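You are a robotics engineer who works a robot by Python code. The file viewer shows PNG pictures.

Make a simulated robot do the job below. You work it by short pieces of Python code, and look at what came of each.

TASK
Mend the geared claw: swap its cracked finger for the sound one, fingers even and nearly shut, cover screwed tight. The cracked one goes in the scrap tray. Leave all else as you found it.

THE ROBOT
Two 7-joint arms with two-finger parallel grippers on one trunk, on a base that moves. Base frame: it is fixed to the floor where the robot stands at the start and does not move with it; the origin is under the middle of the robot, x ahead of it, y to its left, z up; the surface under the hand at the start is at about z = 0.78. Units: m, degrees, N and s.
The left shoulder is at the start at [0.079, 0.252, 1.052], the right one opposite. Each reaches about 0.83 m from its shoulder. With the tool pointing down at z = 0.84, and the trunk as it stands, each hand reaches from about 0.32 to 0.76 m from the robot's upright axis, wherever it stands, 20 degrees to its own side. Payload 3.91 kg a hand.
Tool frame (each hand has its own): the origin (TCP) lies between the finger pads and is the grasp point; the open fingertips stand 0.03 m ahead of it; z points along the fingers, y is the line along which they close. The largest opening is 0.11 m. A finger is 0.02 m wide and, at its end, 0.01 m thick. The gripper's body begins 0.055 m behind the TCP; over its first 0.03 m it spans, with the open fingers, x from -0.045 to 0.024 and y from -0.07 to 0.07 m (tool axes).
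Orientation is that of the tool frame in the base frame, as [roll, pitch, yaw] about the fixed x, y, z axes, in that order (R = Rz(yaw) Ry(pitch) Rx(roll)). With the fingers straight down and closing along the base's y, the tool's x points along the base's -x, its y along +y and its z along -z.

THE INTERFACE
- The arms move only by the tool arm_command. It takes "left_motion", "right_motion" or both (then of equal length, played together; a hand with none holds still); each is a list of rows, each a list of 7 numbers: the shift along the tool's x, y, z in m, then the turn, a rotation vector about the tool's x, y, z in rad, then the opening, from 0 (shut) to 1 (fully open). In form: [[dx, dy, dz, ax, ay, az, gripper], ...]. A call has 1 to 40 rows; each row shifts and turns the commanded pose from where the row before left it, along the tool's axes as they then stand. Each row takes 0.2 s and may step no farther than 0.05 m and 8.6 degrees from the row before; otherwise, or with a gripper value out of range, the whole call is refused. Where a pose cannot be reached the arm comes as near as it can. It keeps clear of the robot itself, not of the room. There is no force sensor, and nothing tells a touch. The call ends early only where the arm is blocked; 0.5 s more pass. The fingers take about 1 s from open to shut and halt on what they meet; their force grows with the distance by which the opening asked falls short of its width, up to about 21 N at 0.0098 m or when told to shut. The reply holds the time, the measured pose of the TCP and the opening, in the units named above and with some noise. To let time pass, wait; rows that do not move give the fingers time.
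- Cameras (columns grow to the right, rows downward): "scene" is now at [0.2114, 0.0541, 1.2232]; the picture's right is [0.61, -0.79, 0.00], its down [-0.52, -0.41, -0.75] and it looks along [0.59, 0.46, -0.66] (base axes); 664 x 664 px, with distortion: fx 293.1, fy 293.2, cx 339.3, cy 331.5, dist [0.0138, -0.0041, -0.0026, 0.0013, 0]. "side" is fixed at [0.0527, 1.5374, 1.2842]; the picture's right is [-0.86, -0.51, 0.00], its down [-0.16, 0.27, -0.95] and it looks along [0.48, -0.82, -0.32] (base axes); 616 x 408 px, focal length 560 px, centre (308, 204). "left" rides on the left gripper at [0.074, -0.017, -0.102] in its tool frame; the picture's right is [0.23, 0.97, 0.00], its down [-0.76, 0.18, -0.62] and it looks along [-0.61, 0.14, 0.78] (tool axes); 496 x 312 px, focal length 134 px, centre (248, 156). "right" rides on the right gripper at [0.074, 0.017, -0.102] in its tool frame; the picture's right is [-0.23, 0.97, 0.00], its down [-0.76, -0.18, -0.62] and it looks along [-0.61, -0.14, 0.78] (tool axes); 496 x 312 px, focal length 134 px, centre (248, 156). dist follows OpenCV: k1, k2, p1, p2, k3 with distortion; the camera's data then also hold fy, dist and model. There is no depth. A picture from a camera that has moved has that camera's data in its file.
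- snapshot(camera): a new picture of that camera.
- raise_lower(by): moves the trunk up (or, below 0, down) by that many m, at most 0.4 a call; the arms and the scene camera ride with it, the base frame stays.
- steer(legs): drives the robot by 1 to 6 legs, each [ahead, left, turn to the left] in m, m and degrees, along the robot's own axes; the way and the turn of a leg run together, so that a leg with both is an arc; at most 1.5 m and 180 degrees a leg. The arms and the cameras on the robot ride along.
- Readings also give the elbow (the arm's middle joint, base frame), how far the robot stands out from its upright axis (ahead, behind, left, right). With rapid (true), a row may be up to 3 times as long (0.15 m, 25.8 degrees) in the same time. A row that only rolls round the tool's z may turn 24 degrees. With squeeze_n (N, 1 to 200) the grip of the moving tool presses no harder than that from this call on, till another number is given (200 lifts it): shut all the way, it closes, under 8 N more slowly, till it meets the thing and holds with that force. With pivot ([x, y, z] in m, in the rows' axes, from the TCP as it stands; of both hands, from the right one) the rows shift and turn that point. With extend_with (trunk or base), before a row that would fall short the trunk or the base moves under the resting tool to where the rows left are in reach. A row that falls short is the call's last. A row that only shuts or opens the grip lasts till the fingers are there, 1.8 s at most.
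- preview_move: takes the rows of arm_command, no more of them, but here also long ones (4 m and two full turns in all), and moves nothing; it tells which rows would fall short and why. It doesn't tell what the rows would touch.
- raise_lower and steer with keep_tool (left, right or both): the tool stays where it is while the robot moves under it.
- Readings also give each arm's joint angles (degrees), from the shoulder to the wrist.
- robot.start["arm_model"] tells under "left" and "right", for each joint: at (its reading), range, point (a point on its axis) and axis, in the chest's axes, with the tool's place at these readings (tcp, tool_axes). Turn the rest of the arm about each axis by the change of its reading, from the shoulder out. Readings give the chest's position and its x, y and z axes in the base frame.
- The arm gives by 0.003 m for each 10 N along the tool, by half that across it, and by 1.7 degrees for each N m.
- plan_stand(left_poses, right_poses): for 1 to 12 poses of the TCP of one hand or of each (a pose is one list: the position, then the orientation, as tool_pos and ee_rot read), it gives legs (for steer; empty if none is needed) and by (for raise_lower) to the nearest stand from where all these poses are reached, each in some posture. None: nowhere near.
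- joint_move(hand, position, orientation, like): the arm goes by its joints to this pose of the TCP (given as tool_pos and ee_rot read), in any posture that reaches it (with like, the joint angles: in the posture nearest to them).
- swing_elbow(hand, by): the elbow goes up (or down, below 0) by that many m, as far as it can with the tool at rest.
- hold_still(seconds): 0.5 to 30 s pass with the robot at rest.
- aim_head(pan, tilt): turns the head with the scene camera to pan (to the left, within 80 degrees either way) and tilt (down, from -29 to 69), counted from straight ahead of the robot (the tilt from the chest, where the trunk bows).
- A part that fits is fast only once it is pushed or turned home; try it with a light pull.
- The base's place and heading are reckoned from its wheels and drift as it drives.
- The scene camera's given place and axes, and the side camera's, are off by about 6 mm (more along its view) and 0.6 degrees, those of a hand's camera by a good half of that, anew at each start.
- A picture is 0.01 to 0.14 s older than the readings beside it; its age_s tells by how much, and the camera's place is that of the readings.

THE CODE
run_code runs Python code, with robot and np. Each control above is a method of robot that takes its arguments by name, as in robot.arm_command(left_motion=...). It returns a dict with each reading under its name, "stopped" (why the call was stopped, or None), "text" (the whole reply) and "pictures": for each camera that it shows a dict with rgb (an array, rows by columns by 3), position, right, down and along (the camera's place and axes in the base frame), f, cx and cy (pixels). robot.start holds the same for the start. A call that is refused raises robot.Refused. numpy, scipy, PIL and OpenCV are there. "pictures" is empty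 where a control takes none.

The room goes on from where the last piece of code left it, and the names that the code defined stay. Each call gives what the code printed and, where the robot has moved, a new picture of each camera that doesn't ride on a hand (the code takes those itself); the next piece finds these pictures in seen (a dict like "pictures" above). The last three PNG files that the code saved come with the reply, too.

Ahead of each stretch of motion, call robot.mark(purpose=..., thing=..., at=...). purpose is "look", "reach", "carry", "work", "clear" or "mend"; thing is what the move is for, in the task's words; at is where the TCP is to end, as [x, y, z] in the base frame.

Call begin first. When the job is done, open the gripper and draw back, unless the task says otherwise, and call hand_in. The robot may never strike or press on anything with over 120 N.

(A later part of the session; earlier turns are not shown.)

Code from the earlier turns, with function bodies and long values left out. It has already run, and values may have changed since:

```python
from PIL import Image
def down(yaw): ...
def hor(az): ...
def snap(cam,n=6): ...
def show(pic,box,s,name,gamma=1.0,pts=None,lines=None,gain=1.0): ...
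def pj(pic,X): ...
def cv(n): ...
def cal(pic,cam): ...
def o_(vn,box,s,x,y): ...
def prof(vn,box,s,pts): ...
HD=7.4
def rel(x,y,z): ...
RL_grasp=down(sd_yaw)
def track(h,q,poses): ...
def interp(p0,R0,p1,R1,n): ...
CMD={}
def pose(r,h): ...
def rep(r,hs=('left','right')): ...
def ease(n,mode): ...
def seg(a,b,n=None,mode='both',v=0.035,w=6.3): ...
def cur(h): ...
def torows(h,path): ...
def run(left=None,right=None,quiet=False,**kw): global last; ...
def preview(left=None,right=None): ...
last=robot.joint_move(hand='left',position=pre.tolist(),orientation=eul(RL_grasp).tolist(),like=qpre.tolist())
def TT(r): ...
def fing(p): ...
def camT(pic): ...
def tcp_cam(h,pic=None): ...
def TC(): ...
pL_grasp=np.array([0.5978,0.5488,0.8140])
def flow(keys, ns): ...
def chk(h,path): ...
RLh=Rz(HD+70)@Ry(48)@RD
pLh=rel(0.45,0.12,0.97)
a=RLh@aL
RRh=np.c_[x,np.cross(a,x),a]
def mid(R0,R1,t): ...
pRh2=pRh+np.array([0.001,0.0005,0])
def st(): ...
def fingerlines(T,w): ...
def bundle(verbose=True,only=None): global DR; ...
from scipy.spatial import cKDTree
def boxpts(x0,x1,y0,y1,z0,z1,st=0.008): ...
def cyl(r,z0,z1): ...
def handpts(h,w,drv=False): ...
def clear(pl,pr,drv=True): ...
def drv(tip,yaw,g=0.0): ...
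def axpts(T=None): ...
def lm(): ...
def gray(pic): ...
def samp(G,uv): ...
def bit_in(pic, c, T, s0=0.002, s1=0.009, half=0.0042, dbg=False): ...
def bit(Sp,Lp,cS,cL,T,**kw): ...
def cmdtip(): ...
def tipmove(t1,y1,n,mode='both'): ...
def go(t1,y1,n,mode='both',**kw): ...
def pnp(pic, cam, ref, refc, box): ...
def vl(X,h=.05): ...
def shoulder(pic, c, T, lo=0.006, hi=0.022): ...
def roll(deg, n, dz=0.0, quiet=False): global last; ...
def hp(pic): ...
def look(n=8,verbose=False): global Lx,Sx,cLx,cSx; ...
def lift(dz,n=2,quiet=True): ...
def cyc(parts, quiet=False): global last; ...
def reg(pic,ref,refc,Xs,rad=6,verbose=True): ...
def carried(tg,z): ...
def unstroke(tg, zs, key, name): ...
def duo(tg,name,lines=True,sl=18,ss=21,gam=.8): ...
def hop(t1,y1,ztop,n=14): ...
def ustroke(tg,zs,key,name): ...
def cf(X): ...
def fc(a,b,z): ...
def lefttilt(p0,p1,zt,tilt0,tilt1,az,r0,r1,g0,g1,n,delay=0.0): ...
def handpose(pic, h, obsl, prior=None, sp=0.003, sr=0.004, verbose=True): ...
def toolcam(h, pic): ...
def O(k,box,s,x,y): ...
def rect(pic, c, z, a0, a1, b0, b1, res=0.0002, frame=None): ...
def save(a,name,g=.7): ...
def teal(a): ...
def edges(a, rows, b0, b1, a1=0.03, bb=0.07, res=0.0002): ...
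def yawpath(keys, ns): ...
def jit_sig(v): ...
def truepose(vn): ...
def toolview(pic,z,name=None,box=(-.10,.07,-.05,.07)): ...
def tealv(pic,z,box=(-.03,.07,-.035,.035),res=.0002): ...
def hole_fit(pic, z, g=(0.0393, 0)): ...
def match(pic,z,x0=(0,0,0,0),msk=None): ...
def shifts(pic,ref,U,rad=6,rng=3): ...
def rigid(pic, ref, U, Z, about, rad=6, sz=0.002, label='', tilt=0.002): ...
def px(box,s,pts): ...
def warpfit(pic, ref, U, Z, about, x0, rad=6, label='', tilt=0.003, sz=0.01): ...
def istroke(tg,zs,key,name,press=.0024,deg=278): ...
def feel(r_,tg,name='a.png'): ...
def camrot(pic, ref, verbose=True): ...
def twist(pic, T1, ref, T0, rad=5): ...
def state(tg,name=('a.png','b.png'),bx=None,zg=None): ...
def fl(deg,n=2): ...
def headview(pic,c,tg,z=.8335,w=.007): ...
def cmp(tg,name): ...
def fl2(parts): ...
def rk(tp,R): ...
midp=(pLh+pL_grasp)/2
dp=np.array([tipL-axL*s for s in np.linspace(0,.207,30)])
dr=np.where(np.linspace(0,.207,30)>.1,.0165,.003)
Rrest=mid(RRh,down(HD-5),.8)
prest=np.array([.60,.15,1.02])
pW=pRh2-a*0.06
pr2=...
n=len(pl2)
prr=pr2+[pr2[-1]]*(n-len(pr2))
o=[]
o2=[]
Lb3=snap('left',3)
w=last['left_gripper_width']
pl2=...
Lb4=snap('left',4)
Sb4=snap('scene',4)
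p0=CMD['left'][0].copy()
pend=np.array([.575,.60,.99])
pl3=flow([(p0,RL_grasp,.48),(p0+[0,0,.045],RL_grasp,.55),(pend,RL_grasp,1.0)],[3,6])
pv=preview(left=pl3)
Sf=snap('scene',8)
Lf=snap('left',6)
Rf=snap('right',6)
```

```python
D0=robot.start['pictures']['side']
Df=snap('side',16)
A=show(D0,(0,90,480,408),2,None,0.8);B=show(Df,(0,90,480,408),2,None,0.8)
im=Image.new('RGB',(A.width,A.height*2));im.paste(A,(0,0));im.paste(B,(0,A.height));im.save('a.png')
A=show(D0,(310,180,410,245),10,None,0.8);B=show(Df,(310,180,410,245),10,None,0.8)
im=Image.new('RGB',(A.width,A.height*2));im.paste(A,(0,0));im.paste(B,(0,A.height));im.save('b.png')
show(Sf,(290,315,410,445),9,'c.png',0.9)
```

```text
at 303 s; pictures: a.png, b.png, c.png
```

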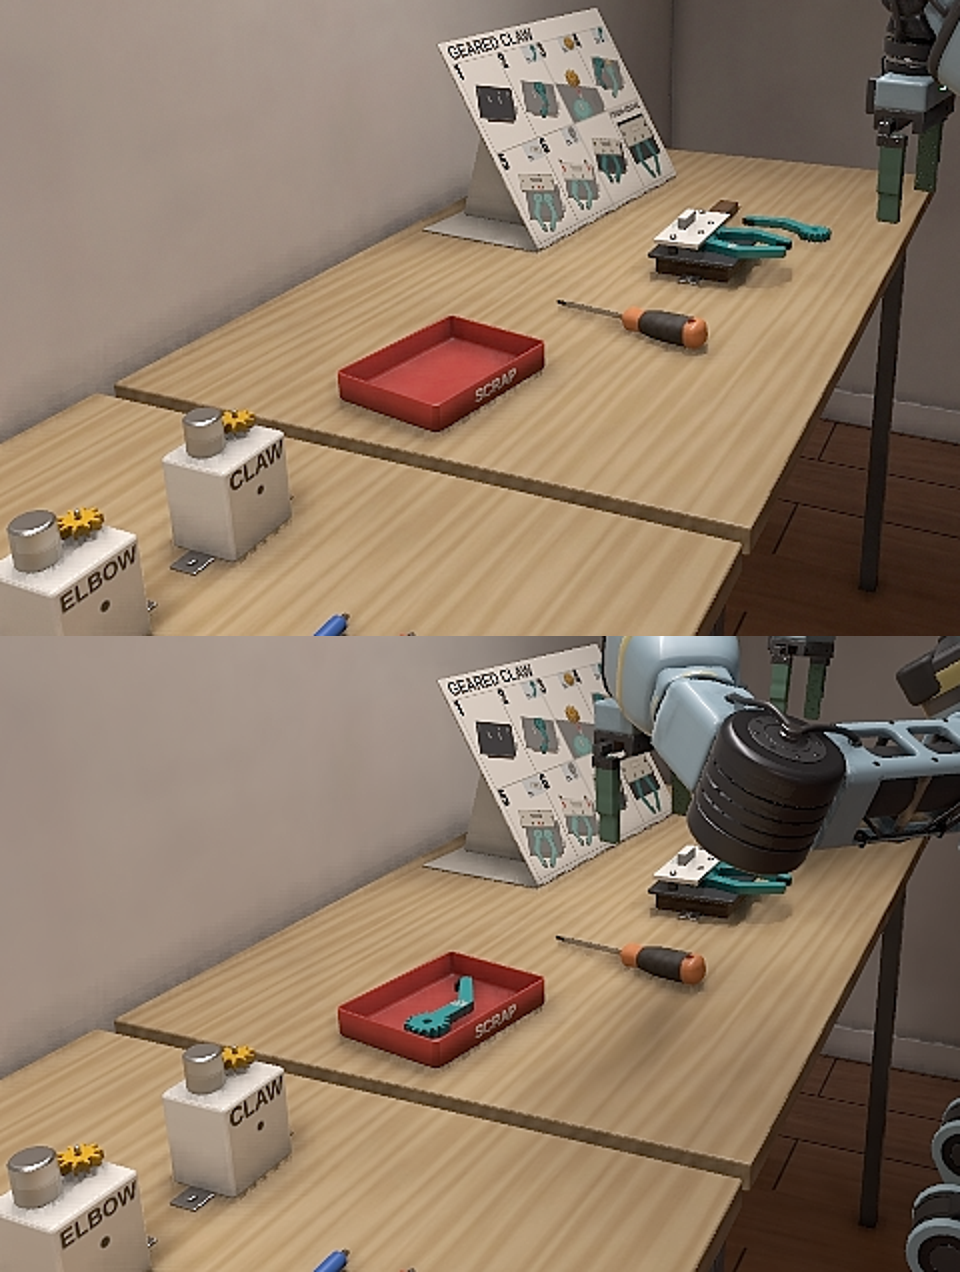

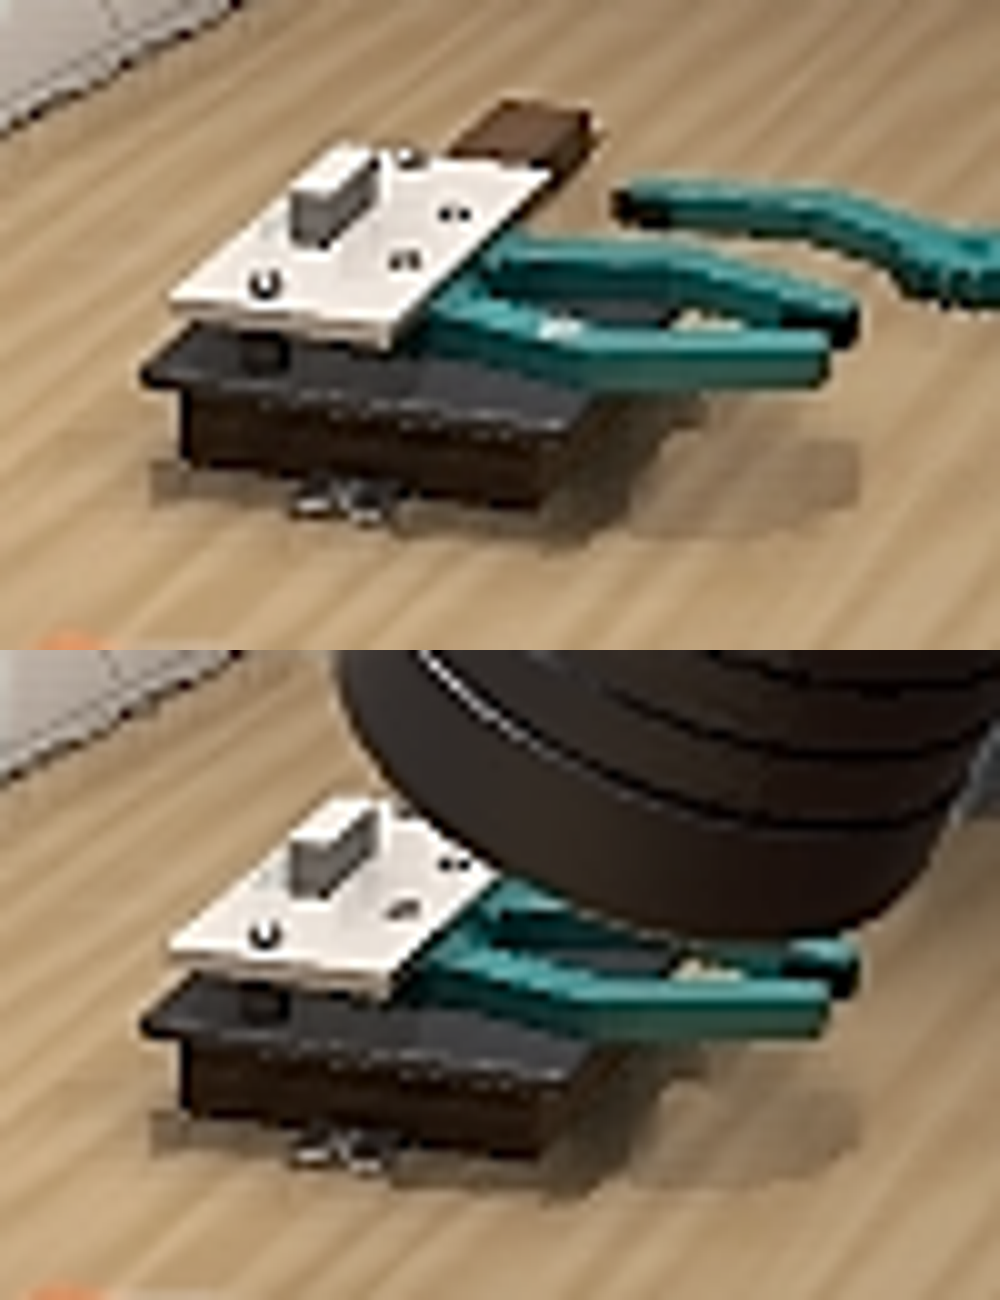

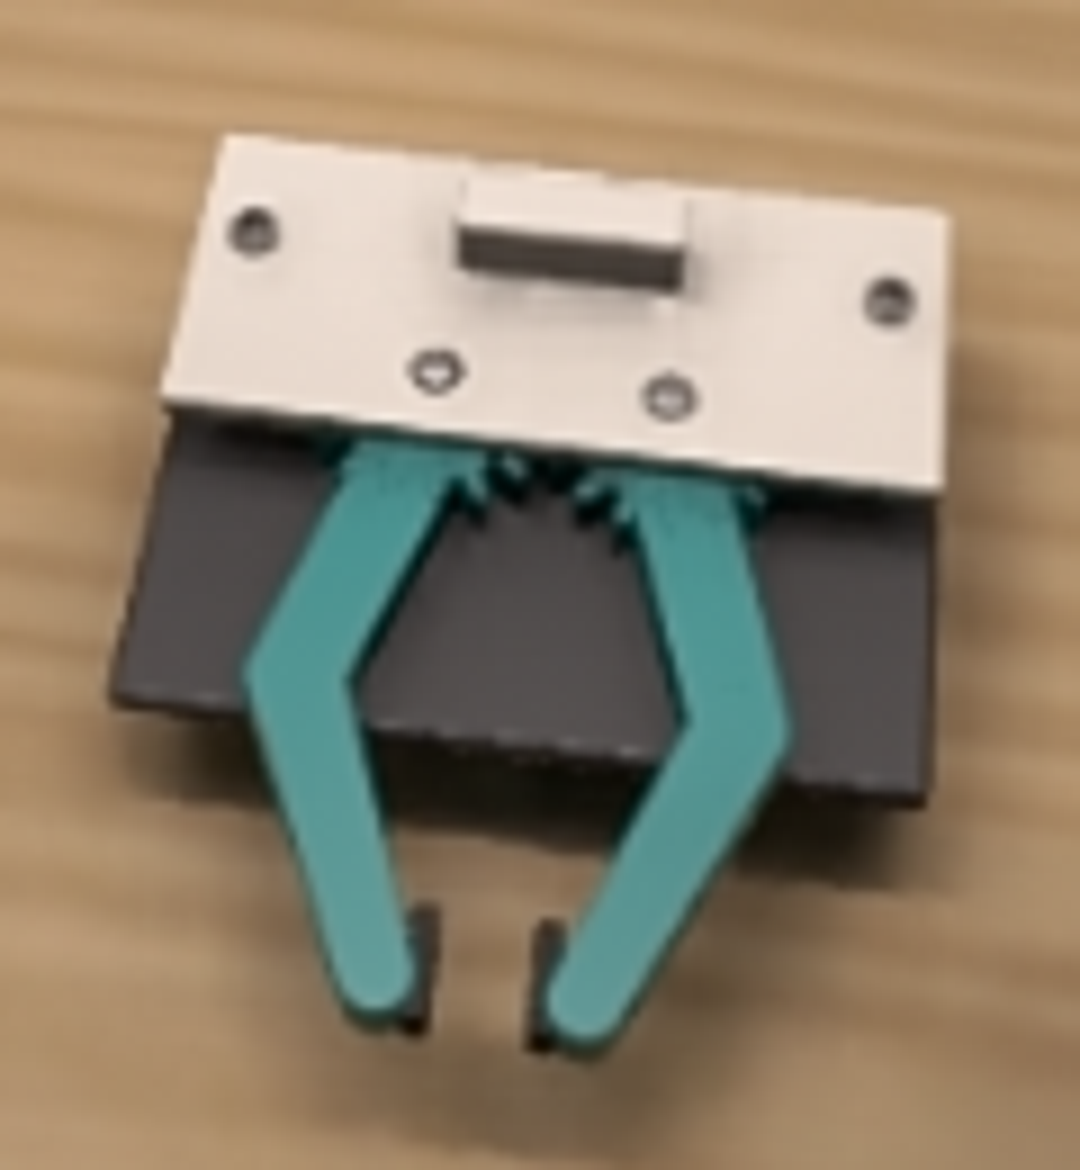

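Request:
hand_in()

```text
Handed in.
```

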